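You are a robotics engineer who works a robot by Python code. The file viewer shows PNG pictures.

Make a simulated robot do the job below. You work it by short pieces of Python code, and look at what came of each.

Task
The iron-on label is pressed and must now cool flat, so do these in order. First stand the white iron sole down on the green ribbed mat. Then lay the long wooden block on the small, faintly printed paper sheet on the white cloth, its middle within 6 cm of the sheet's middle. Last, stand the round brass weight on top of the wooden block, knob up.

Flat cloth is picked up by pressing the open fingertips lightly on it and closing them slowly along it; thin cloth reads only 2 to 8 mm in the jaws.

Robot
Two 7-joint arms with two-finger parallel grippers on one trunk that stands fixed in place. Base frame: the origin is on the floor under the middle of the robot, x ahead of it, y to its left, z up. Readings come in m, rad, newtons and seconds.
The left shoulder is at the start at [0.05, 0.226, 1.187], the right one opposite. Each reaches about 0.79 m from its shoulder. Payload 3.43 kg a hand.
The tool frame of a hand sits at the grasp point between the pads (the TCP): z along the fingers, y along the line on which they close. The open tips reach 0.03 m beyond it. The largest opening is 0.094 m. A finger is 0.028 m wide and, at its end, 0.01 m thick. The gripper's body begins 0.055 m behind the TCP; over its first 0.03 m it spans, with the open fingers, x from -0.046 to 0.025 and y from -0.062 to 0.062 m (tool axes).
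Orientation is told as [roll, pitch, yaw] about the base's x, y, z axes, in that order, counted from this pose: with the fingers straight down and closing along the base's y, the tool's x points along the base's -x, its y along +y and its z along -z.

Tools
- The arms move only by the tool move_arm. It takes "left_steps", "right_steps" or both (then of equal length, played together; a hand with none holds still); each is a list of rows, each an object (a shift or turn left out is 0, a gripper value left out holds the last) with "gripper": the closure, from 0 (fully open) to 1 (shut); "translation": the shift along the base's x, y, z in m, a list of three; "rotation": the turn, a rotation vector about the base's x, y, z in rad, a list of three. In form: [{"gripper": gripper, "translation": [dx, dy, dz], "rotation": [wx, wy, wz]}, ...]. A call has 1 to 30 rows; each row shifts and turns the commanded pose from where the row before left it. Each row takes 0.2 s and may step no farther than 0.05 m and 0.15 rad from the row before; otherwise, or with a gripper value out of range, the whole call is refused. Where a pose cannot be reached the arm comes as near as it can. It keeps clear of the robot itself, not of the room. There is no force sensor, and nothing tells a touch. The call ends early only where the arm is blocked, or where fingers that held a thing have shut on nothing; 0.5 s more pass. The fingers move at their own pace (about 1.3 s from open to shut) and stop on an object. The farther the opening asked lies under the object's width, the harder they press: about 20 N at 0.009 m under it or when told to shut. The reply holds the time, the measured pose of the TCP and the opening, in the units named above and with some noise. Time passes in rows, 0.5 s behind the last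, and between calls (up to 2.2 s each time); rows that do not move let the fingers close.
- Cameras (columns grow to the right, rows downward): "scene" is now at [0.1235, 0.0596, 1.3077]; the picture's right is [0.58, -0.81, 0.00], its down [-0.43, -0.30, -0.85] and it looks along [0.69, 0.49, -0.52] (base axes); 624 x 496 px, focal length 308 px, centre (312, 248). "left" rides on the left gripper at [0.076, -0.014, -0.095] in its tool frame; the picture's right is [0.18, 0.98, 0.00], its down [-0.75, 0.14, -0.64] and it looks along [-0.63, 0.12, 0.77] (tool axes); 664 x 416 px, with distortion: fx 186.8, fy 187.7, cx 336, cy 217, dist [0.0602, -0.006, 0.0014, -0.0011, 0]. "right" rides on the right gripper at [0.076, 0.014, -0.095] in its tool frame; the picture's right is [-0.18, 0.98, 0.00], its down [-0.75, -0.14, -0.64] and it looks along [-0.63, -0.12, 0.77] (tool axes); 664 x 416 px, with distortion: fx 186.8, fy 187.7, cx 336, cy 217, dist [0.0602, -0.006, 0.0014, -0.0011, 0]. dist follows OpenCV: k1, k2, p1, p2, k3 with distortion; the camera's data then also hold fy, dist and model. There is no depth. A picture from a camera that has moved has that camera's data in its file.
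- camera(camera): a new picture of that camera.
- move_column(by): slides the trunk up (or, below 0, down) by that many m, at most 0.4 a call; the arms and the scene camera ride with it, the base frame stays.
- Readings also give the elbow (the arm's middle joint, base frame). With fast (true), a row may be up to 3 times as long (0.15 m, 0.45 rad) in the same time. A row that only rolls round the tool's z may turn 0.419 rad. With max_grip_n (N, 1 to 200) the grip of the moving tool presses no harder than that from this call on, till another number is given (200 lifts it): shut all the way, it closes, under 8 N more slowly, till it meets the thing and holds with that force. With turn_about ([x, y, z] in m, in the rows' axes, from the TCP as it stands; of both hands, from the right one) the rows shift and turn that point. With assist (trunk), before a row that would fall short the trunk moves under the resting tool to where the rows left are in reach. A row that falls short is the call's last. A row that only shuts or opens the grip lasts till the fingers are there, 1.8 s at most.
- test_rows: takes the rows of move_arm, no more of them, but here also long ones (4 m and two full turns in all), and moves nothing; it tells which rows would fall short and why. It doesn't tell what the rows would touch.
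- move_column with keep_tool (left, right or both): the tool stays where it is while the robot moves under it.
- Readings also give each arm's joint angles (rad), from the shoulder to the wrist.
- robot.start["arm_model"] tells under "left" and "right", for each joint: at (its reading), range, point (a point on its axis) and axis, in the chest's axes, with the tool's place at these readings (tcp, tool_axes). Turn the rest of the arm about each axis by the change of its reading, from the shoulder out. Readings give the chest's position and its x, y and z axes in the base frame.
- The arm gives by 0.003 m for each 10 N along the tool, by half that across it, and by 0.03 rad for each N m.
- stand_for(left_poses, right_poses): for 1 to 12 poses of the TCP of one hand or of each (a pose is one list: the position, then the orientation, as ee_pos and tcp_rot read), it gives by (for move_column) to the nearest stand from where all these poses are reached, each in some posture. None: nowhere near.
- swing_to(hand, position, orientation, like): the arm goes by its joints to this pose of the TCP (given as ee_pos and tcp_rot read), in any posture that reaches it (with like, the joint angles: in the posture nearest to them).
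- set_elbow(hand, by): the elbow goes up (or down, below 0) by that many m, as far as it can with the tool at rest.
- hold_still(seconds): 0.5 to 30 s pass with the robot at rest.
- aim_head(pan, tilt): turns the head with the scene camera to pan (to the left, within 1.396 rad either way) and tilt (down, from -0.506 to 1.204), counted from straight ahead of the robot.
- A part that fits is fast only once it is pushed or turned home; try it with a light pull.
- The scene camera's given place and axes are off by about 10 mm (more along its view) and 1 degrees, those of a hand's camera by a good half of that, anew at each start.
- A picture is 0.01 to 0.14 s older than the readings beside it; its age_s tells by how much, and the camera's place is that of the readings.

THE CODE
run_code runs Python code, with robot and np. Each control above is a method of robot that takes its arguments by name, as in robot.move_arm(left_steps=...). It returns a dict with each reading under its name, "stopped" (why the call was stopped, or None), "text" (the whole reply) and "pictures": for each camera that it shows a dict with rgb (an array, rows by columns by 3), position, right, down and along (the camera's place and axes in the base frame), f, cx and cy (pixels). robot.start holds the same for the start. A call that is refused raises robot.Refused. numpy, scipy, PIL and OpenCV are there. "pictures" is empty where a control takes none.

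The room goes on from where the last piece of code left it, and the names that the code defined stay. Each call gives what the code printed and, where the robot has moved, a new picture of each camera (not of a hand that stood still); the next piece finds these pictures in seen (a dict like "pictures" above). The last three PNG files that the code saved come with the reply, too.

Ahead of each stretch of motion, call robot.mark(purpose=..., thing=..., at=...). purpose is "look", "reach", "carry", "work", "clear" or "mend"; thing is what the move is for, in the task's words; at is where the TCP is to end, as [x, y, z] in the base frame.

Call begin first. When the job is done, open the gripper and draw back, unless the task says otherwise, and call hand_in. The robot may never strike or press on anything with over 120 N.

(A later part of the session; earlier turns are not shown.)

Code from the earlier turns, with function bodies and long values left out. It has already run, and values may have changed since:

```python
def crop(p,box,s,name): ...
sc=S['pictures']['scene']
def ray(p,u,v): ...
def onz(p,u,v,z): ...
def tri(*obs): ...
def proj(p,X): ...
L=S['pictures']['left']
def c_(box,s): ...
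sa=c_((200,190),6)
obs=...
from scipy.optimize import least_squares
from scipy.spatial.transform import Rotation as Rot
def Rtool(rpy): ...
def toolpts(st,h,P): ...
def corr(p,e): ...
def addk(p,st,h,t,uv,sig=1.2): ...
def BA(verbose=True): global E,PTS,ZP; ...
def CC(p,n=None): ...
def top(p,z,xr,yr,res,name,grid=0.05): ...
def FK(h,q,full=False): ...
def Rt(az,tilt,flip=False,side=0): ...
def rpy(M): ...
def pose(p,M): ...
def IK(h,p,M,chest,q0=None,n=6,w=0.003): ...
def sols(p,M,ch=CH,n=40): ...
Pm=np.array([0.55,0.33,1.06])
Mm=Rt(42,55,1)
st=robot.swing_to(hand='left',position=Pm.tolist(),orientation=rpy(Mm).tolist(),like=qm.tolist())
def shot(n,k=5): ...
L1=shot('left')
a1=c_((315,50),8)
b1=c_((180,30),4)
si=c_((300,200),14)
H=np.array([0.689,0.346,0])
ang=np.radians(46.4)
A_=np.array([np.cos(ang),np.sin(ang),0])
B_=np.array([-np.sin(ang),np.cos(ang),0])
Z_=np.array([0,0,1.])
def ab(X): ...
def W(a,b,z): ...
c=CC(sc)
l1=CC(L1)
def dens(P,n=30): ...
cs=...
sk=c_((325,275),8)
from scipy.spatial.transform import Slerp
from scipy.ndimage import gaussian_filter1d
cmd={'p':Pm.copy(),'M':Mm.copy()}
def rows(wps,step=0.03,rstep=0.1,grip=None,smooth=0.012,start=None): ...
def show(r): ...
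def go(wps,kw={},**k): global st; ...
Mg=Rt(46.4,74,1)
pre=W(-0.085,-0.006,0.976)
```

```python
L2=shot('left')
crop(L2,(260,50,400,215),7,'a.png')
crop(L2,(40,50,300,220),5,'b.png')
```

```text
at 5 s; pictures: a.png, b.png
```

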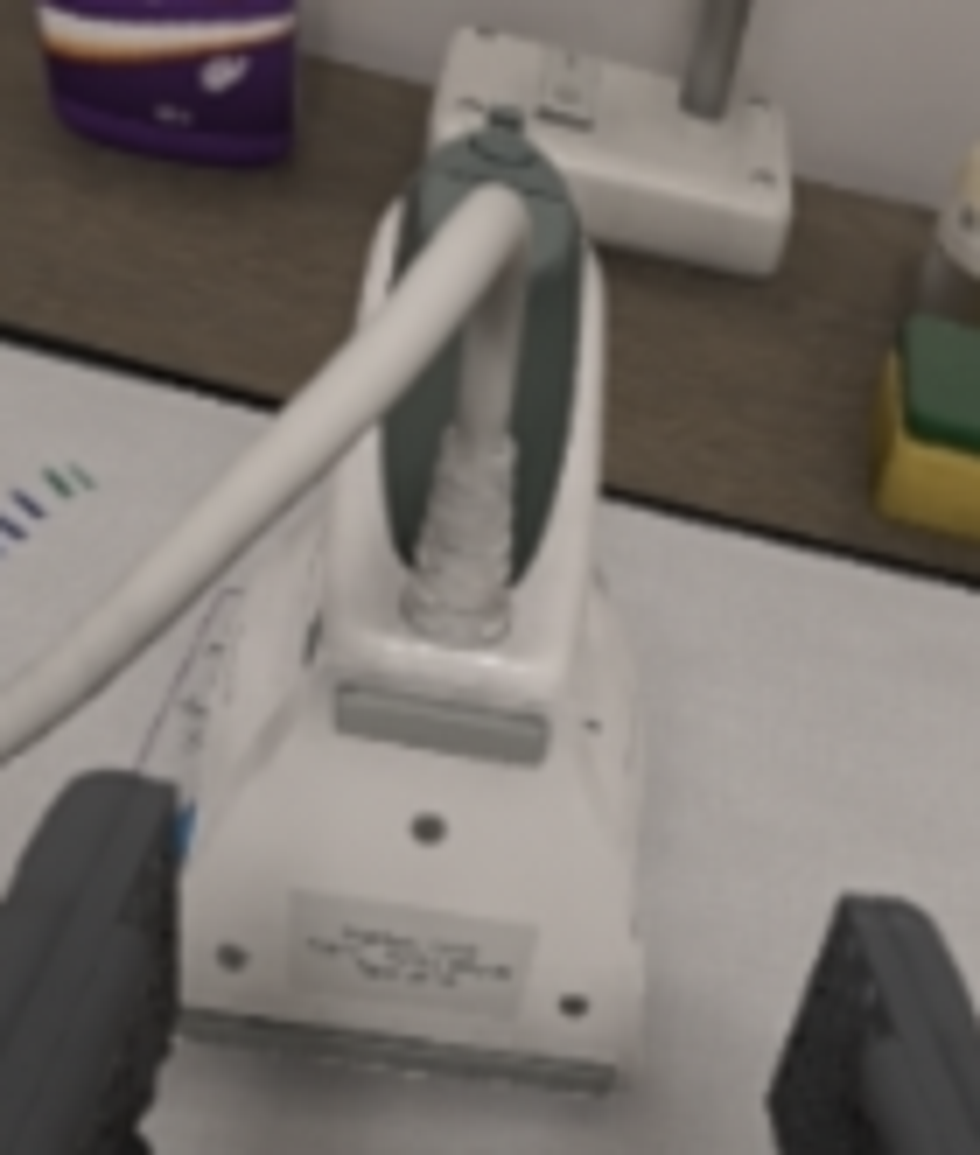

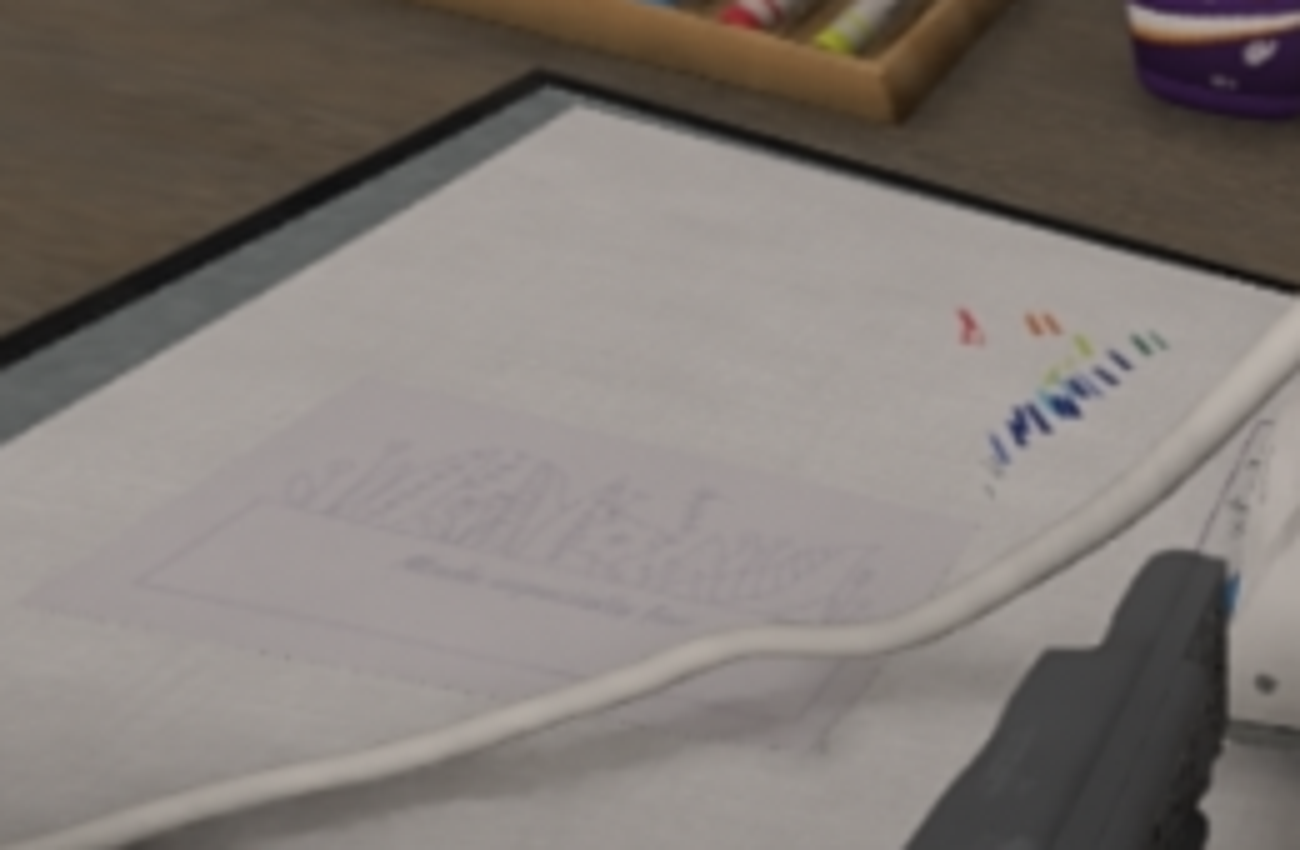

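```python
a2=c_((260,50),7);b2=c_((40,50),5)
for k,uv in[('screwL',(231,957)),('screwR',(573,1004)),('screwT',(428,829)),('nose',(505,112)),('padL',(335,708)),('padR',(549,738)),('barR',(616,1080))]: obs[k].append((L2,*a2(*uv)))
for k,uv in[('red1',(970,329)),('red2',(1043,324)),('cloth FL',(580,105)),('sheet NL',(15,603)),('sheet NR',(826,755))]: obs[k].append((L2,*b2(*uv)))
obs['cloth FR'].append((L2,426,141));obs['patchFL'].append((L2,530,169))
obs['screwL']=[o for o in obs['screwL'] if o[0] is not L1]
BA();l2=CC(L2);c=CC(sc);l1=CC(L1)
for k in['screwL','screwR','screwT','nose','dial','padL','padR','barR','cordtop','ball']: print(k,ab(PTS[k]))
sh=np.array([onz(l2,*b2(*uv),ZP['cloth']) for uv in[(15,603),(826,755),(978,522),(365,375)]]);print(sh.round(4),sh.mean(0))
for uv in[(328,640),(570,670),(332,480),(602,480),(375,240),(605,290)]: print(uv,ab(onz(l2,*a2(*uv),0.951)))
```

```text
scene [ 0.0057  0.0037  0.0168  0.0211  0.0145 -0.0187]
left [ 0.0035 -0.0007  0.0045 -0.008   0.0046  0.0095]
right [ 0.0009  0.0018 -0.0067 -0.0057 -0.0156 -0.0093]
{'cloth': 0.8749733138391835, 'mat': 0.8604022653461432, 'table': 0.8621222242364778} {'cloth': 0.001200398422271503, 'mat': 0.0020302095186829168, 'table': 0.0027539400736420368}
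cloth NL [0.3466 0.456  0.8748] [0.0009 0.0015 0.0016] [0.4, 0.1, 0.2]
felt NL [0.3036 0.4515 0.8741] [0.0007 0.001  0.0014] [0.3, 0.3, 0.2, 0.2]
mat NL [0.2128 0.703  0.8603] [0.0011 0.003  0.0024] [0.1, 0.1]
mat NR [0.303  0.6048 0.8604] [0.0009 0.0017 0.0018] [0.5, 0.8, 0.4]
mat FR [0.4819 0.7738 0.8602] [0.0015 0.0027 0.0021] [0.8, 0.2, 0.4]
mat FL [0.3912 0.8725 0.8608] [0.0022 0.0043 0.0025] [0.7, 0.4]
knob [0.5992 0.2921 0.8978] [0.0015 0.0009 0.0024] [0.6, 1.4, 0.4]
wbase [0.5977 0.2915 0.8788] [0.0015 0.0009 0.0023] [0.1, 0.4, 0.1]
red1 [0.6867 0.5649 0.8753] [0.0014 0.0017 0.0015] [0.2, 0.4, 0.9, 0.4, 0.2]
red2 [0.7079 0.558  0.8758] [0.0015 0.0017 0.0015] [0.2, 0.7, 0.4, 0.2, 0.3]
felt NR [0.6874 0.0084 0.8751] [0.0033 0.0012 0.0019] [0.3, 0.4]
dial [0.7643 0.429  0.9709] [0.0044 0.0027 0.0035] [0.4, 0.4, 0.8]
screwL [0.6656 0.367  0.9039] [0.002  0.0022 0.0028] [0.2, 0.4, 0.3]
sheet NL [0.4826 0.5334 0.8759] [0.0008 0.0013 0.0012] [0.4, 0.8, 0.5, 0.5]
sheet NR [0.5836 0.4241 0.8741] [0.001  0.0014 0.0015] [0.2, 0.7, 0.5]
cloth FL [0.6338 0.7201 0.8751] [0.0014 0.0023 0.0015] [0.1, 0.7, 0.8]
cloth FR [0.9681 0.3481 0.8746] [0.0034 0.0015 0.0018] [0.7, 0.7, 0.2]
screwR [0.7079 0.3269 0.9047] [0.0021 0.0012 0.0026] [0.4, 0.2, 0.3]
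screwT [0.6862 0.3461 0.9395] [0.0016 0.0012 0.0019] [0.5, 0.2, 0.2]
nose [0.7888 0.4568 0.9745] [0.0021 0.0018 0.0014] [0.6, 0.2, 0.4]
padL [0.6748 0.3554 0.9583] [0.0014 0.0012 0.0016] [0.3, 0.6, 0.6]
padR [0.6966 0.3359 0.9592] [0.0016 0.0011 0.0017] [0.5, 0.2, 0.2]
barL [0.6544 0.3716 0.8878] [0.0023 0.0015 0.0034] [0.3, 0.2]
barR [0.7179 0.3194 0.8841] [0.0023 0.0012 0.0029] [0.2, 0.1, 0.1]
cordtop [0.688  0.3477 1.0135] [0.0033 0.0012 0.0029] [0.3, 0.1]
ball [0.6928 0.354  0.9679] [0.0031 0.0013 0.0032] [0.2, 0.1]
btnrear [0.7528 0.4164 0.9683] [0.0056 0.0028 0.0046] [0.5, 0.3]
patchNL [0.9724 0.0397 0.8626] [0.0042 0.0018 0.0026] [0.3, 0.2]
patchFL [1.1236 0.1751 0.8617] [0.0061 0.0015 0.0028] [0.9, 0.8, 0.4]
[1.1, 0.8, 0.8, 1.2, 1.5, 2.4, 1.4, 0.7, 1.3, 1.2, 2.1, 2.3, 1.0, 1.1, 0.6, 0.9, 1.2, 0.6]
screwL [-0.001  0.031  0.904]
screwR [-0.001 -0.027  0.905]
screwT [-0.002  0.002  0.939]
nose [0.149 0.004 0.974]
dial [0.112 0.003 0.971]
padL [-0.003  0.017  0.958]
padR [-0.002 -0.013  0.959]
barR [ 0.001 -0.039  0.884]
cordtop [0.001 0.002 1.013]
ball [0.008 0.003 0.968]
[[0.4821 0.5355 0.875 ]
 [0.5837 0.4226 0.875 ]
 [0.647  0.4805 0.875 ]
 [0.5481 0.5935 0.875 ]] [0.5652284  0.50804287 0.87497331]
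(328, 640) [0.022 0.02  0.951]
(570, 670) [ 0.025 -0.016  0.951]
(332, 480) [0.063 0.024 0.951]
(602, 480) [ 0.08  -0.021  0.951]
(375, 240) [0.147 0.026 0.951]
(605, 290) [ 0.148 -0.021  0.951]
at 5 s; pictures: none, as the robot has not moved
```

```python
G=W(0.045,0.0025,0.958)
robot.mark(purpose='reach',thing='white iron',at=G.tolist())
go([(W(-0.052,-0.002,0.967),Mg),(G,Mg)],step=0.02)
```

```text
9 rows
stopped None
{'t': 7.0, 'left_ee_pos': [0.7186, 0.382, 0.9592], 'left_tcp_rot': [0.005, 1.29, -2.327], 'left_grip_width': 0.066, 'left_joint angles': [1.199, 0.407, -1.4, 0.75, -0.047, -1.112, -1.442], 'left_elbow': [0.3157, 0.3294, 1.0844], 'chest position': [-0.0009, -0.0005, 1.1861]}
err [0.0004 0.0017 0.0012] [-0.002  0.    -0.   ]
at 7 s; pictures: scene, left
```

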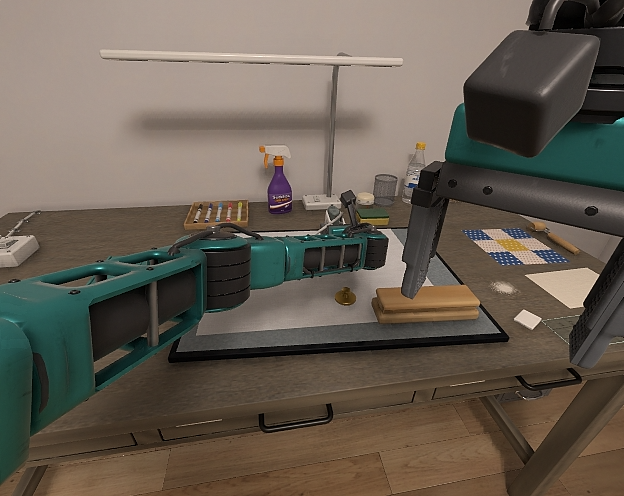

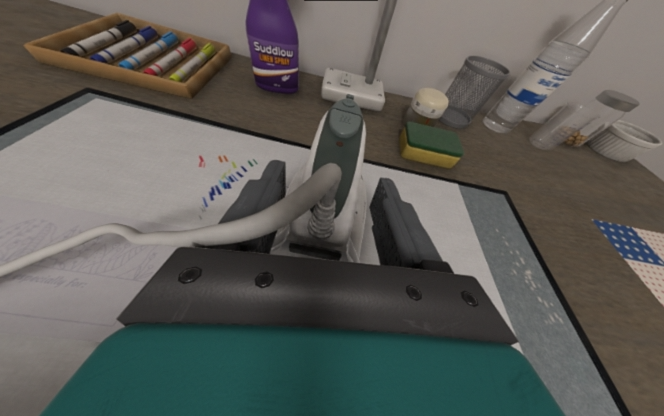

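```python
L3=shot('left',3)
crop(L3,(240,80,440,280),6,'a.png')
l3=CC(L3)
for k in['nose','dial','ball','padL','padR','cordtop','red1','red2','cloth FR']: print(k,((proj(l3,PTS[k])[0]+.5-[240,80])*6).round())
X=tri((l1,*a1(580,430)),(l3,339,144));print(X,ab(X[0]))
```

```text
nose [586. 169.]
dial [581. 352.]
ball [ 522. 1160.]
padL [ 321. 1326.]
padR [ 681. 1338.]
cordtop [ 672. 1025.]
red1 [-237.  492.]
red2 [-107.  478.]
cloth FR [1300.  633.]
(array([0.7306, 0.4002, 0.99  ]), [0.0067, 0.0067]) [0.068 0.007 0.99 ]
at 7 s; pictures: a.png
```

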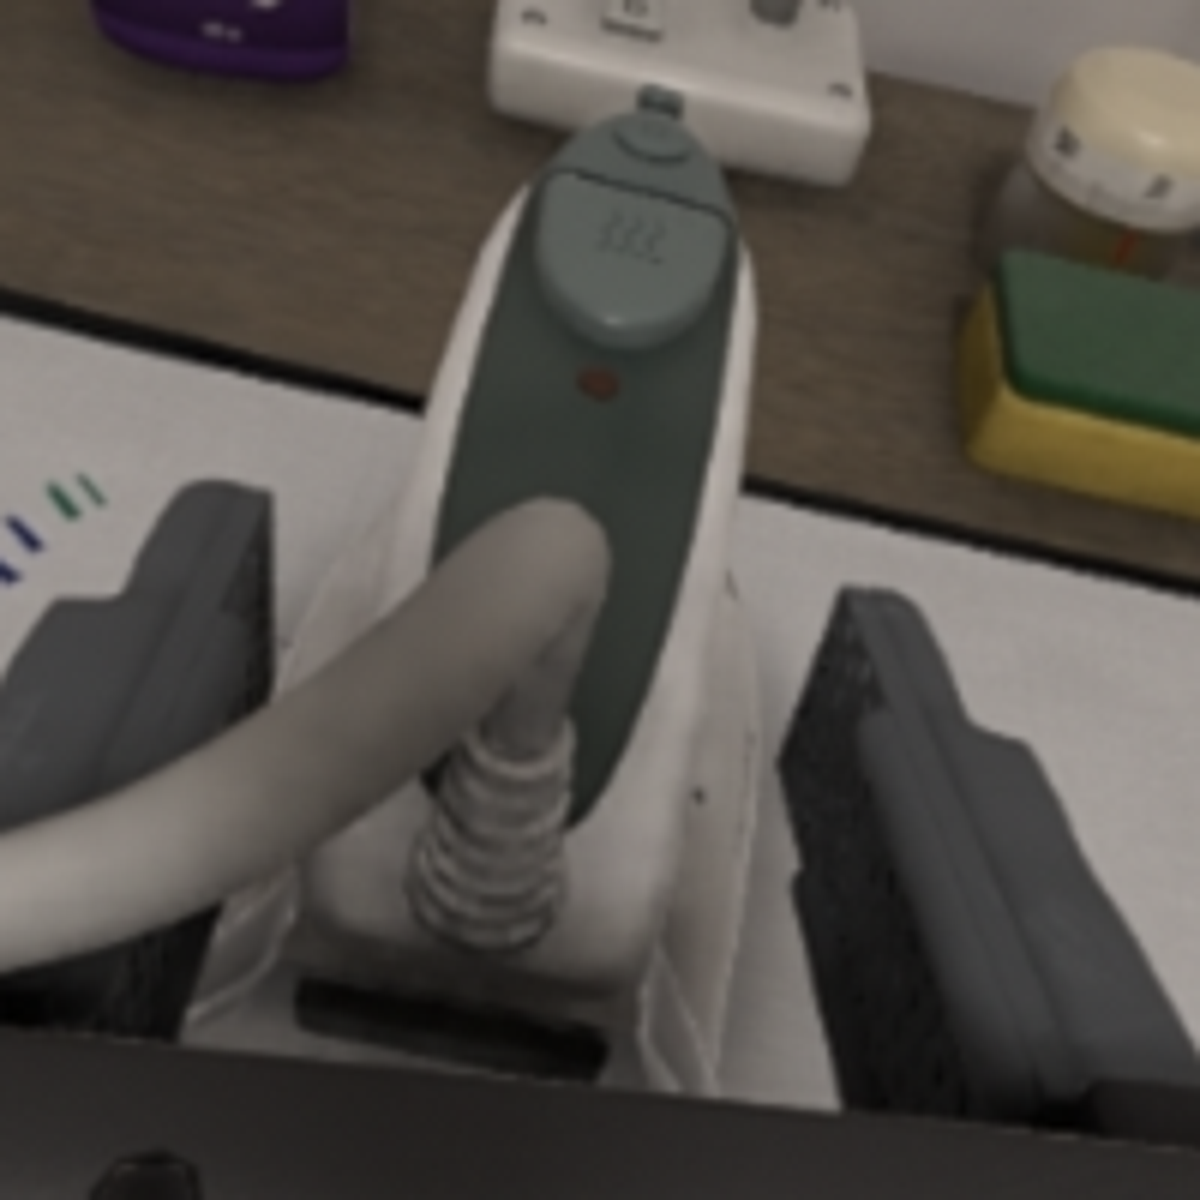

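```python
a3=c_((240,80),6)
led=onz(l1,*a1(580,430),0.968);print('led',ab(led))
model={'nose':PTS['nose'],'dial':PTS['dial'],'padL':PTS['padL'],'padR':PTS['padR'],'led':led}
def fit_iron(p,uvs,dof,x0=None):
    def tr(x,X): return Rot.from_rotvec(x[3]*A_+x[4]*B_+x[5]*Z_).apply(X-W(0,0,.875))+W(x[0],x[1],.875+x[2])
    def full(y):
        x=np.zeros(6);x[dof]=y;return x
    s=least_squares(lambda y:np.concatenate([proj(p,tr(full(y),model[k]))[0]-uv for k,uv in uvs.items()]),np.zeros(len(dof)) if x0 is None else np.array(x0)[dof])
    return full(s.x).round(4),s.fun.round(1)
uv3={'nose':a3(660,100),'dial':a3(632,237),'padL':a3(297,1003),'padR':a3(607,1055),'led':a3(598,384)}
for dof in([0,1,5],[0,1,2,5],[0,1,2,4,5]): print(fit_iron(l3,uv3,dof))
print(proj(l3,PTS['red1']),proj(l3,PTS['red2']),proj(l3,PTS['cloth FR']))
S3=shot('scene',4);crop(S3,(280,180,400,290),9,'a.png');crop(L3,(0,130,400,330),3.5,'b.png')
R3=shot('right',4);crop(R3,(420,130,600,300),6,'c.png')
```

```text
led [0.083 0.002 0.968]
(array([ 0.0255,  0.0066,  0.    ,  0.    ,  0.    , -0.1135]), array([-0.6, -0.3, -0.3,  2.5,  0.2, -1. , -0.1, -0.6,  0.2,  1.5]))
(array([ 0.0245,  0.0067,  0.0015,  0.    ,  0.    , -0.1138]), array([-0.3, -1.6, -0. ,  1.4, -0.3, -0.5,  0.2,  0. ,  0.4,  0.6]))
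(array([ 0.0233,  0.0068,  0.0026,  0.    ,  0.0081, -0.1137]), array([-0.4, -1.3, -0. ,  1.4, -0.6, -0.5,  0.6,  0.1,  0.5,  0.5]))
[[200.0807037  161.50798735]] [[221.63833071 159.12566587]] [[456.13888778 184.99109266]]
at 7 s; pictures: a.png, b.png, c.png
```

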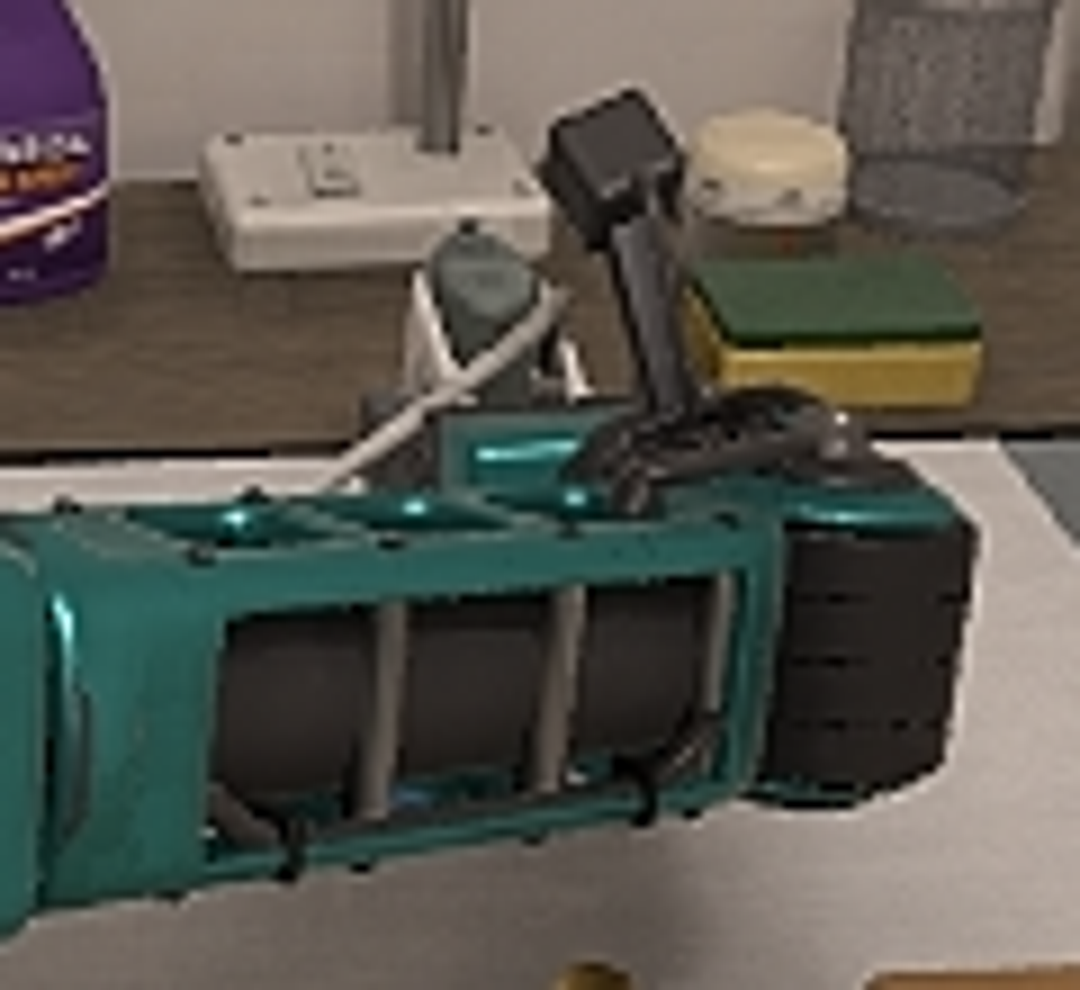

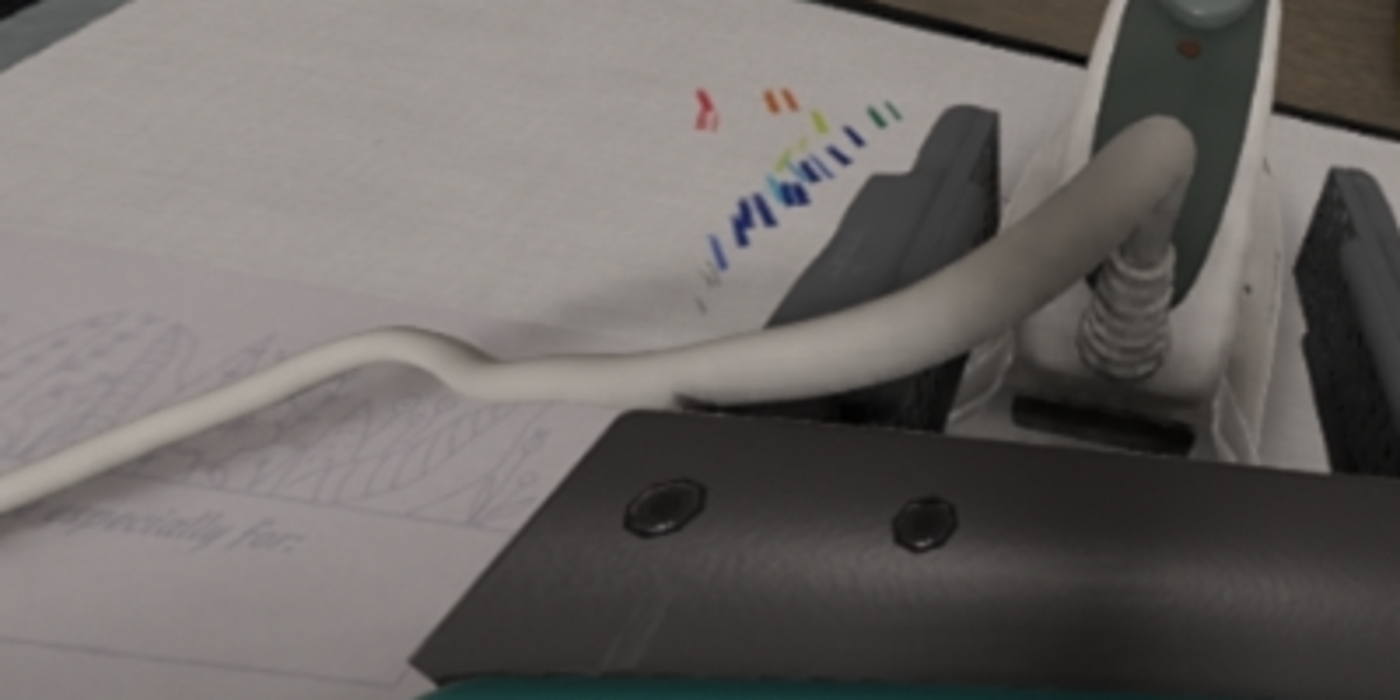

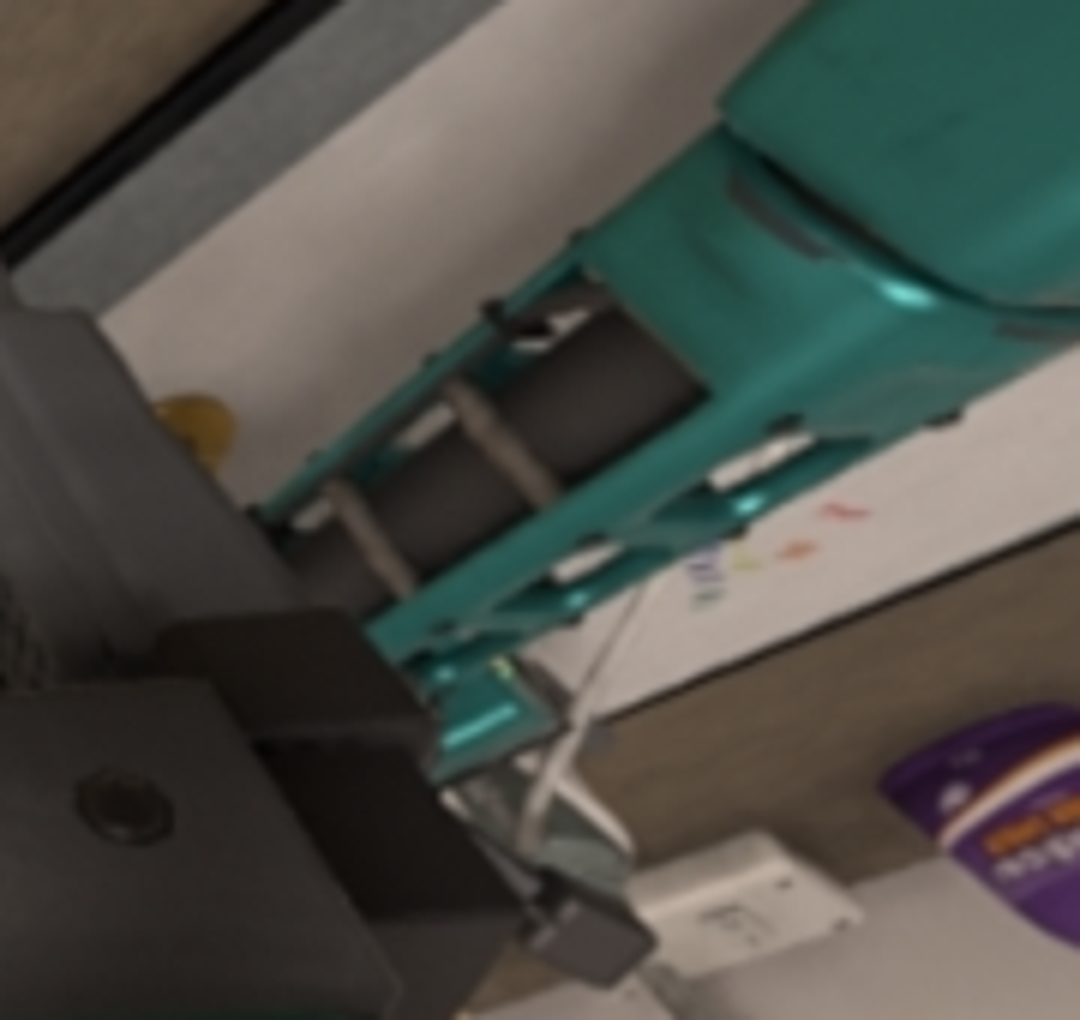

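```python
st=robot.move_arm(left_steps=[{'gripper':1.0}]);show(st)
L4=shot('left',3);crop(L4,(240,80,440,280),6,'a.png')
```

```text
stopped None
{'t': 8.2, 'left_ee_pos': [0.7182, 0.3816, 0.9589], 'left_tcp_rot': [0.009, 1.295, -2.321], 'left_grip_width': 0.0465, 'left_joint angles': [1.197, 0.405, -1.4, 0.75, -0.054, -1.114, -1.436], 'left_elbow': [0.3155, 0.3276, 1.0868], 'chest position': [-0.001, -0.0006, 1.1862]}
err [-0.      0.0013  0.0009] [ 0.001 -0.004  0.002]
at 8 s; pictures: scene, left, a.png
```

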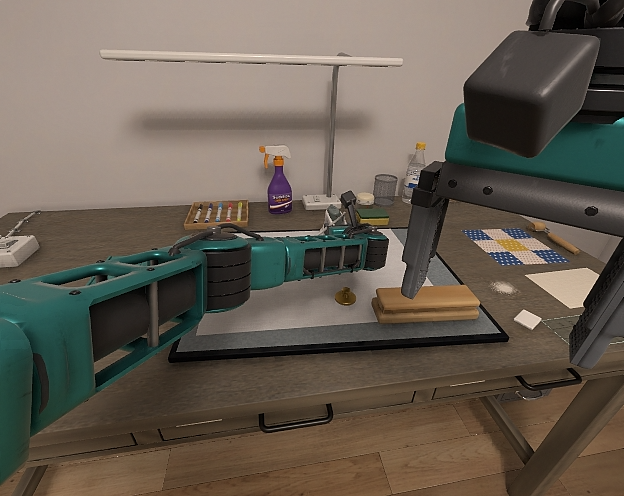

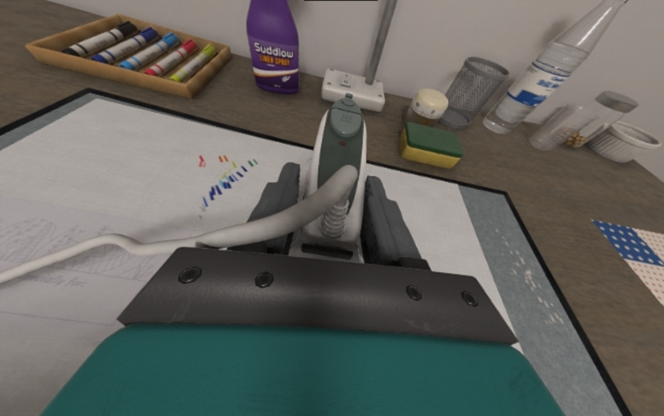

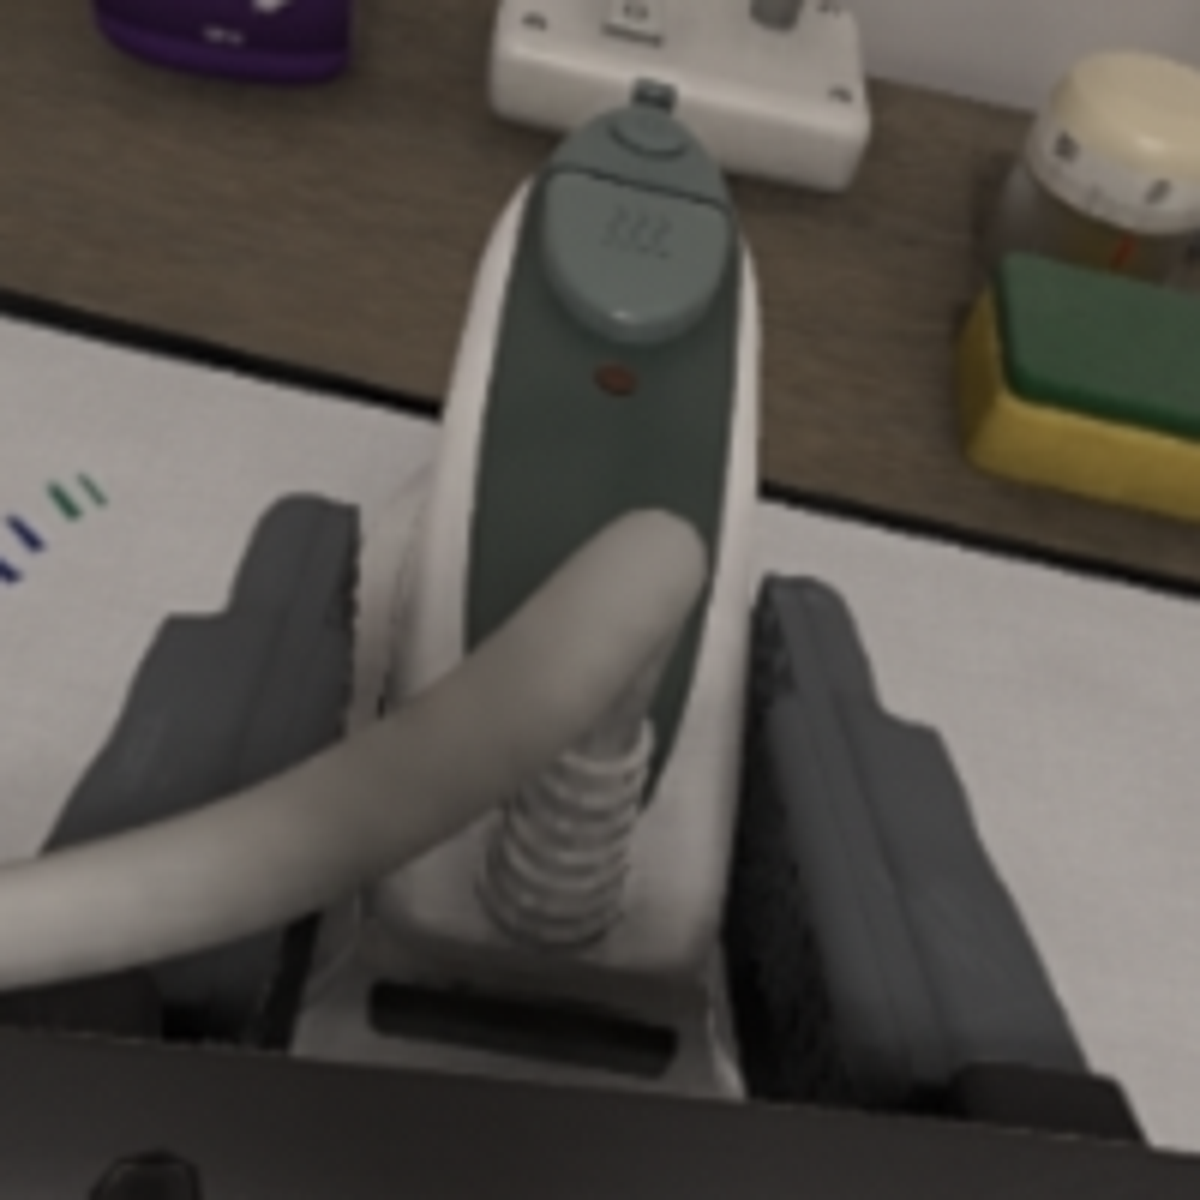

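```python
Mg=Rt(46.0,82,1);G=W(0.049,0.002,0.9645)
robot.mark(purpose='mend',thing='white iron',at=G.tolist())
rw=[{'gripper':0.41}]+rows([(G,Mg)],step=0.02,rstep=0.1)+[{'gripper':1.0}]
print(robot.test_rows(left_steps=rw)['text'])
st=robot.move_arm(left_steps=rw);cmd['p']=G;cmd['M']=Mg;show(st)
L4=shot('left',3);crop(L4,(240,80,440,280),6,'a.png')
```

```text
every row is in reach
stopped None
{'t': 10.8, 'left_ee_pos': [0.7211, 0.3849, 0.9638], 'left_tcp_rot': [-0.019, 1.427, -2.356], 'left_grip_width': 0.0442, 'left_joint angles': [1.185, 0.379, -1.452, 0.696, -0.194, -1.11, -1.319], 'left_elbow': [0.3184, 0.3199, 1.0803], 'chest position': [-0.0009, -0.0005, 1.1861]}
err [-0.0002  0.002  -0.0007] [-0.001  0.005  0.002]
at 11 s; pictures: scene, left, a.png
```

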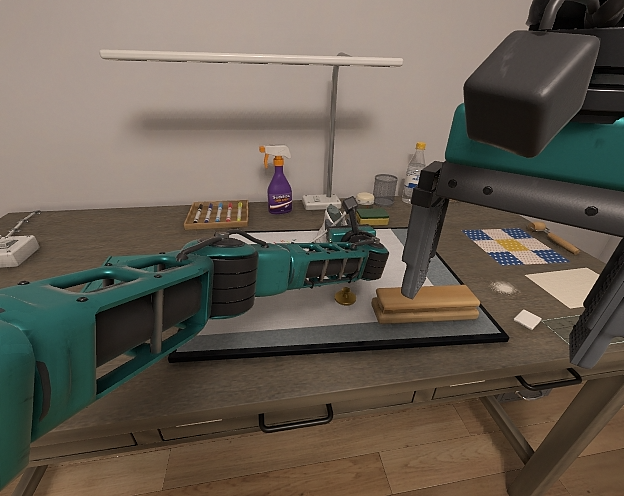

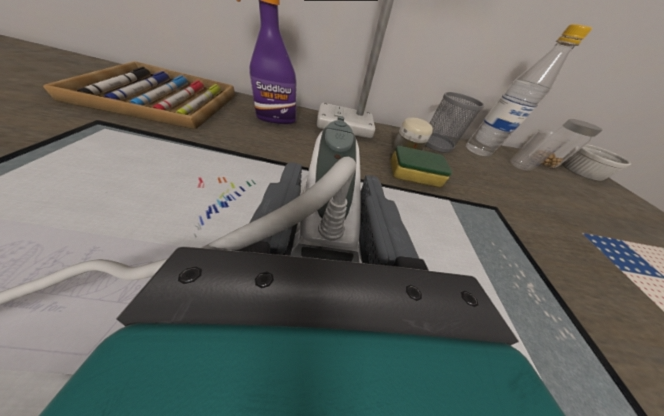

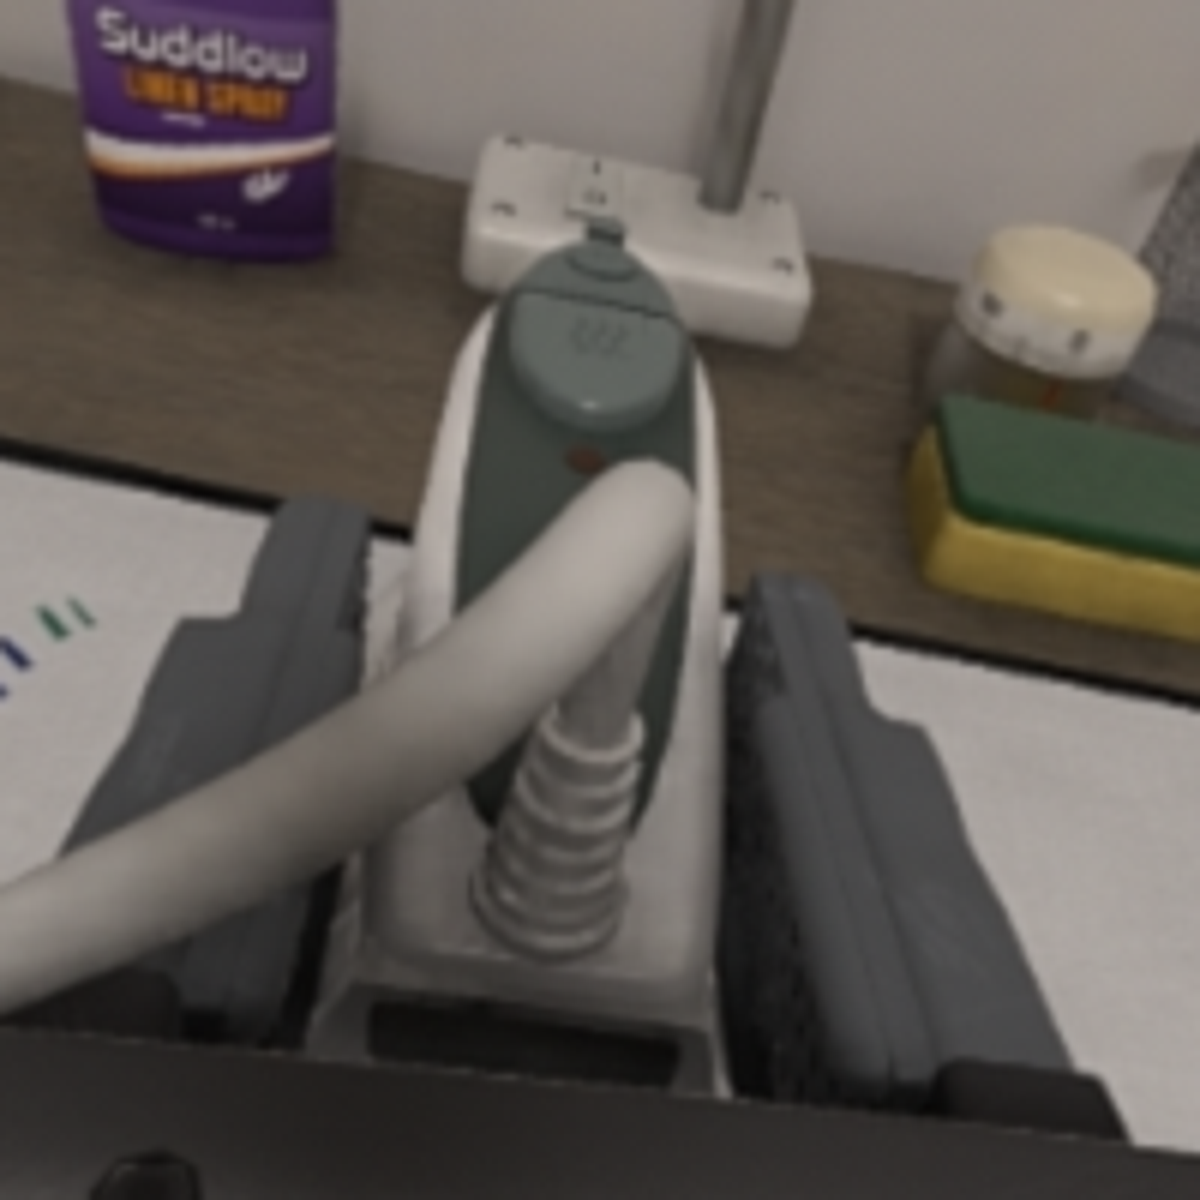

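```python
top(CC(L),0.862,(-0.2,0.7),(0.3,1.4),0.001,'a.png',0.1)
l4=CC(L4)
uv4={'nose':a3(604,230),'dial':a3(599,336),'padL':a3(370,1030),'padR':a3(678,1070),'led':a3(585,460)}
x4=fit_iron(l4,uv4,[0,1,2,5]);print(x4)
mc=np.mean([PTS['mat '+k] for k in('NL','NR','FL','FR')],0);md=PTS['mat FL']+PTS['mat FR']-PTS['mat NL']-PTS['mat NR'];md[2]=0;md/=np.linalg.norm(md);print(mc,np.degrees(np.arctan2(md[1],md[0])))
Pmat=mc-md*0.07;Pmat[2]=0.952
Mmat=Rt(43.5,82,1)
rw=rows([(W(0.035,0.005,1.0),Mg),(W(0.0,0.06,1.04),Mg),(Pmat+[0,0,0.08],Mmat),(Pmat,Mmat)],step=0.04);print(len(rw),robot.test_rows(left_steps=rw)['text'])
```

```text
(array([ 0.0259, -0.    ,  0.0018,  0.    ,  0.    , -0.0472]), array([ 0. , -1.7, -0. ,  1.5, -0.7,  0.5,  0.4, -1. ,  0.4,  0.8]))
[0.34723512 0.73852044 0.86040271] 43.45255198337926
19 every row is in reach
at 11 s; pictures: scene, a.png
```

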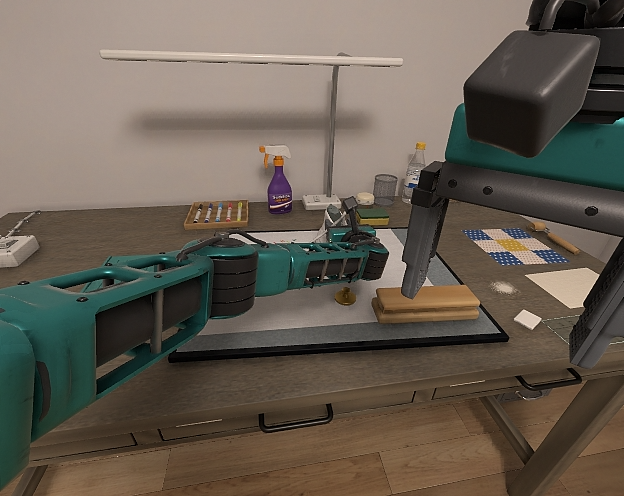

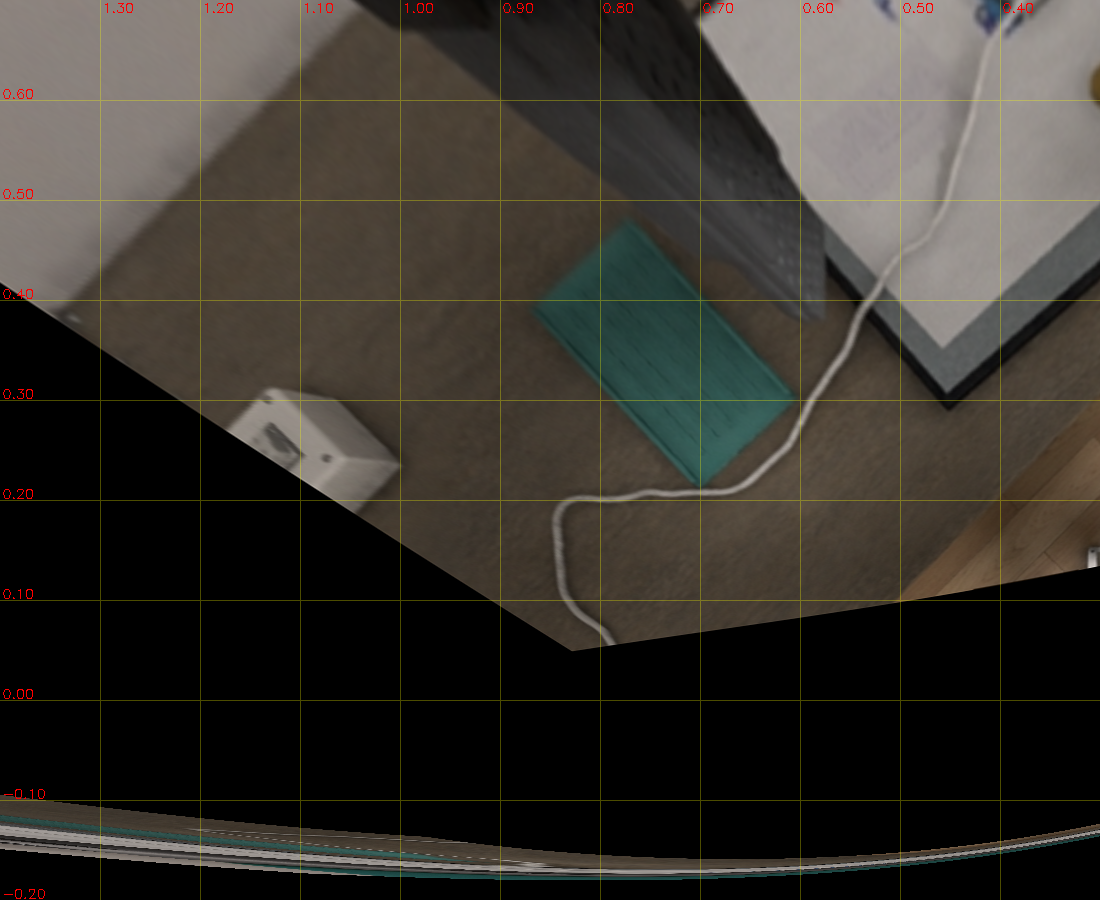

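```python
robot.mark(purpose='carry',thing='white iron',at=Pmat.tolist())
go([(W(0.043,0.004,0.9945),Mg)],step=0.012)
L5=shot('left',3);crop(L5,(240,80,440,280),6,'a.png')
```

```text
5 rows
stopped None
{'t': 12.8, 'left_ee_pos': [0.7151, 0.38, 0.9943], 'left_tcp_rot': [-0.025, 1.429, -2.367], 'left_grip_width': 0.0418, 'left_joint angles': [1.213, 0.457, -1.431, 0.869, -0.168, -1.196, -1.389], 'left_elbow': [0.3134, 0.3433, 1.0928], 'chest position': [0.0005, 0.0013, 1.1858]}
err [-0.0007  0.0001 -0.0002] [ 0.001  0.004 -0.004]
at 13 s; pictures: scene, left, a.png
```

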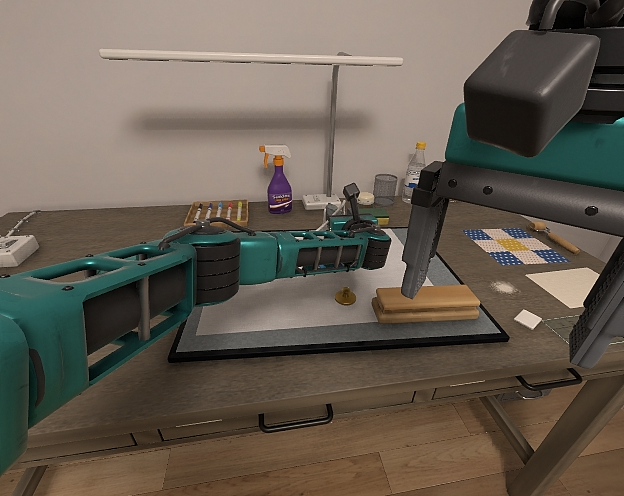

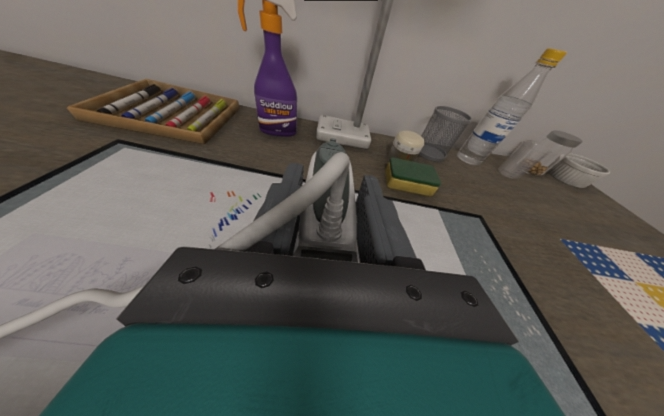

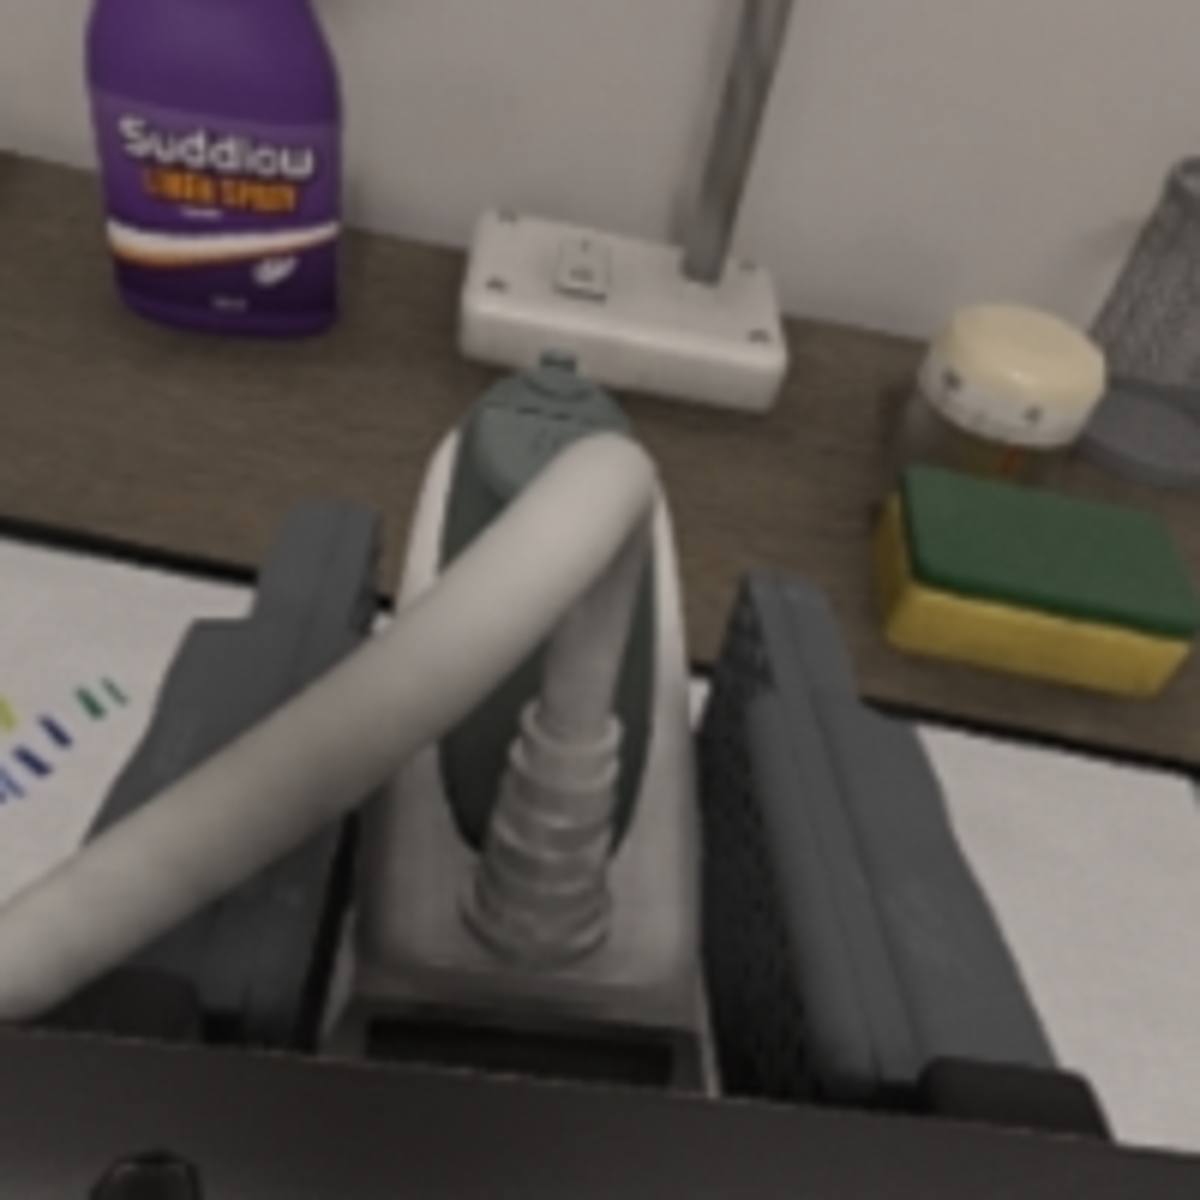

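```python
l5=CC(L5)
uv5={'nose':a3(559,360),'dial':a3(555,441),'padL':a3(367,1048),'padR':a3(674,1075)}
x5=fit_iron(l5,uv5,[0,1,2,4,5]);print(x5)
print(st['chest axes'])
def wr(P,M,zs=1.186): w=np.array(P)-0.19*M[:,2];return np.linalg.norm(w-[.05,.2256,zs]).round(3)
for heel in([0.60,0.37],[0.58,0.38],[0.56,0.37],[0.54,0.37],[0.52,0.36]):
    for az in(46,30):
        d=np.array([np.cos(np.radians(az)),np.sin(np.radians(az)),0]);P=np.array([*heel,0.96])+0.075*d
        print(heel,az,P.round(3),[wr(P,Rt(az,t)) for t in(0,10,15,20,25,30)])
```

```text
(array([ 0.0074,  0.0005,  0.0286,  0.    ,  0.1427, -0.0228]), array([-0.3, -1.3,  0.5,  1.7, -0.4,  0.3,  0.3, -0.6]))
[[1.0, 0.0, -0.0008], [0.0, 1.0, -0.0005], [0.0008, 0.0005, 1.0]]
[0.6, 0.37] 46 [0.652 0.424 0.96 ] [0.635, 0.606, 0.592, 0.579, 0.567, 0.555]
[0.6, 0.37] 30 [0.665 0.408 0.96 ] [0.642, 0.611, 0.595, 0.58, 0.566, 0.553]
[0.58, 0.38] 46 [0.632 0.434 0.96 ] [0.619, 0.59, 0.576, 0.563, 0.55, 0.538]
[0.58, 0.38] 30 [0.645 0.418 0.96 ] [0.626, 0.594, 0.579, 0.564, 0.55, 0.536]
[0.56, 0.37] 46 [0.612 0.424 0.96 ] [0.597, 0.568, 0.554, 0.541, 0.528, 0.517]
[0.56, 0.37] 30 [0.625 0.408 0.96 ] [0.604, 0.572, 0.557, 0.542, 0.528, 0.514]
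[0.54, 0.37] 46 [0.592 0.424 0.96 ] [0.578, 0.549, 0.535, 0.522, 0.509, 0.497]
[0.54, 0.37] 30 [0.605 0.408 0.96 ] [0.585, 0.553, 0.538, 0.523, 0.509, 0.495]
[0.52, 0.36] 46 [0.572 0.414 0.96 ] [0.556, 0.527, 0.513, 0.5, 0.487, 0.476]
[0.52, 0.36] 30 [0.585 0.397 0.96 ] [0.563, 0.531, 0.516, 0.501, 0.487, 0.473]
at 13 s; pictures: none, as the robot has not moved
```

```python
def dirv(az): return np.array([np.cos(np.radians(az)),np.sin(np.radians(az)),0])
T1=np.array([0.583,0.370,0.969])+0.025*dirv(14);M1=Rt(14,82,1)
robot.mark(purpose='mend',thing='white iron',at=T1.tolist())
go([(W(0.033,0.008,0.969),Mg),(T1,M1)],step=0.018,rstep=0.09,smooth=0.005)
L6=shot('left',3);crop(L6,(240,80,440,280),6,'a.png')
```

```text
10 rows
stopped None
{'t': 15.2, 'left_ee_pos': [0.61, 0.3742, 0.9709], 'left_tcp_rot': [-0.059, 1.439, -2.953], 'left_grip_width': 0.0417, 'left_joint angles': [1.075, 1.049, -1.536, 1.653, -0.417, -0.902, -1.213], 'left_elbow': [0.199, 0.479, 1.1087], 'chest position': [0.0005, -0.0013, 1.1864]}
err [ 0.0027 -0.0018  0.0019] [ 0.009 -0.006  0.003]
at 15 s; pictures: scene, left, a.png
```

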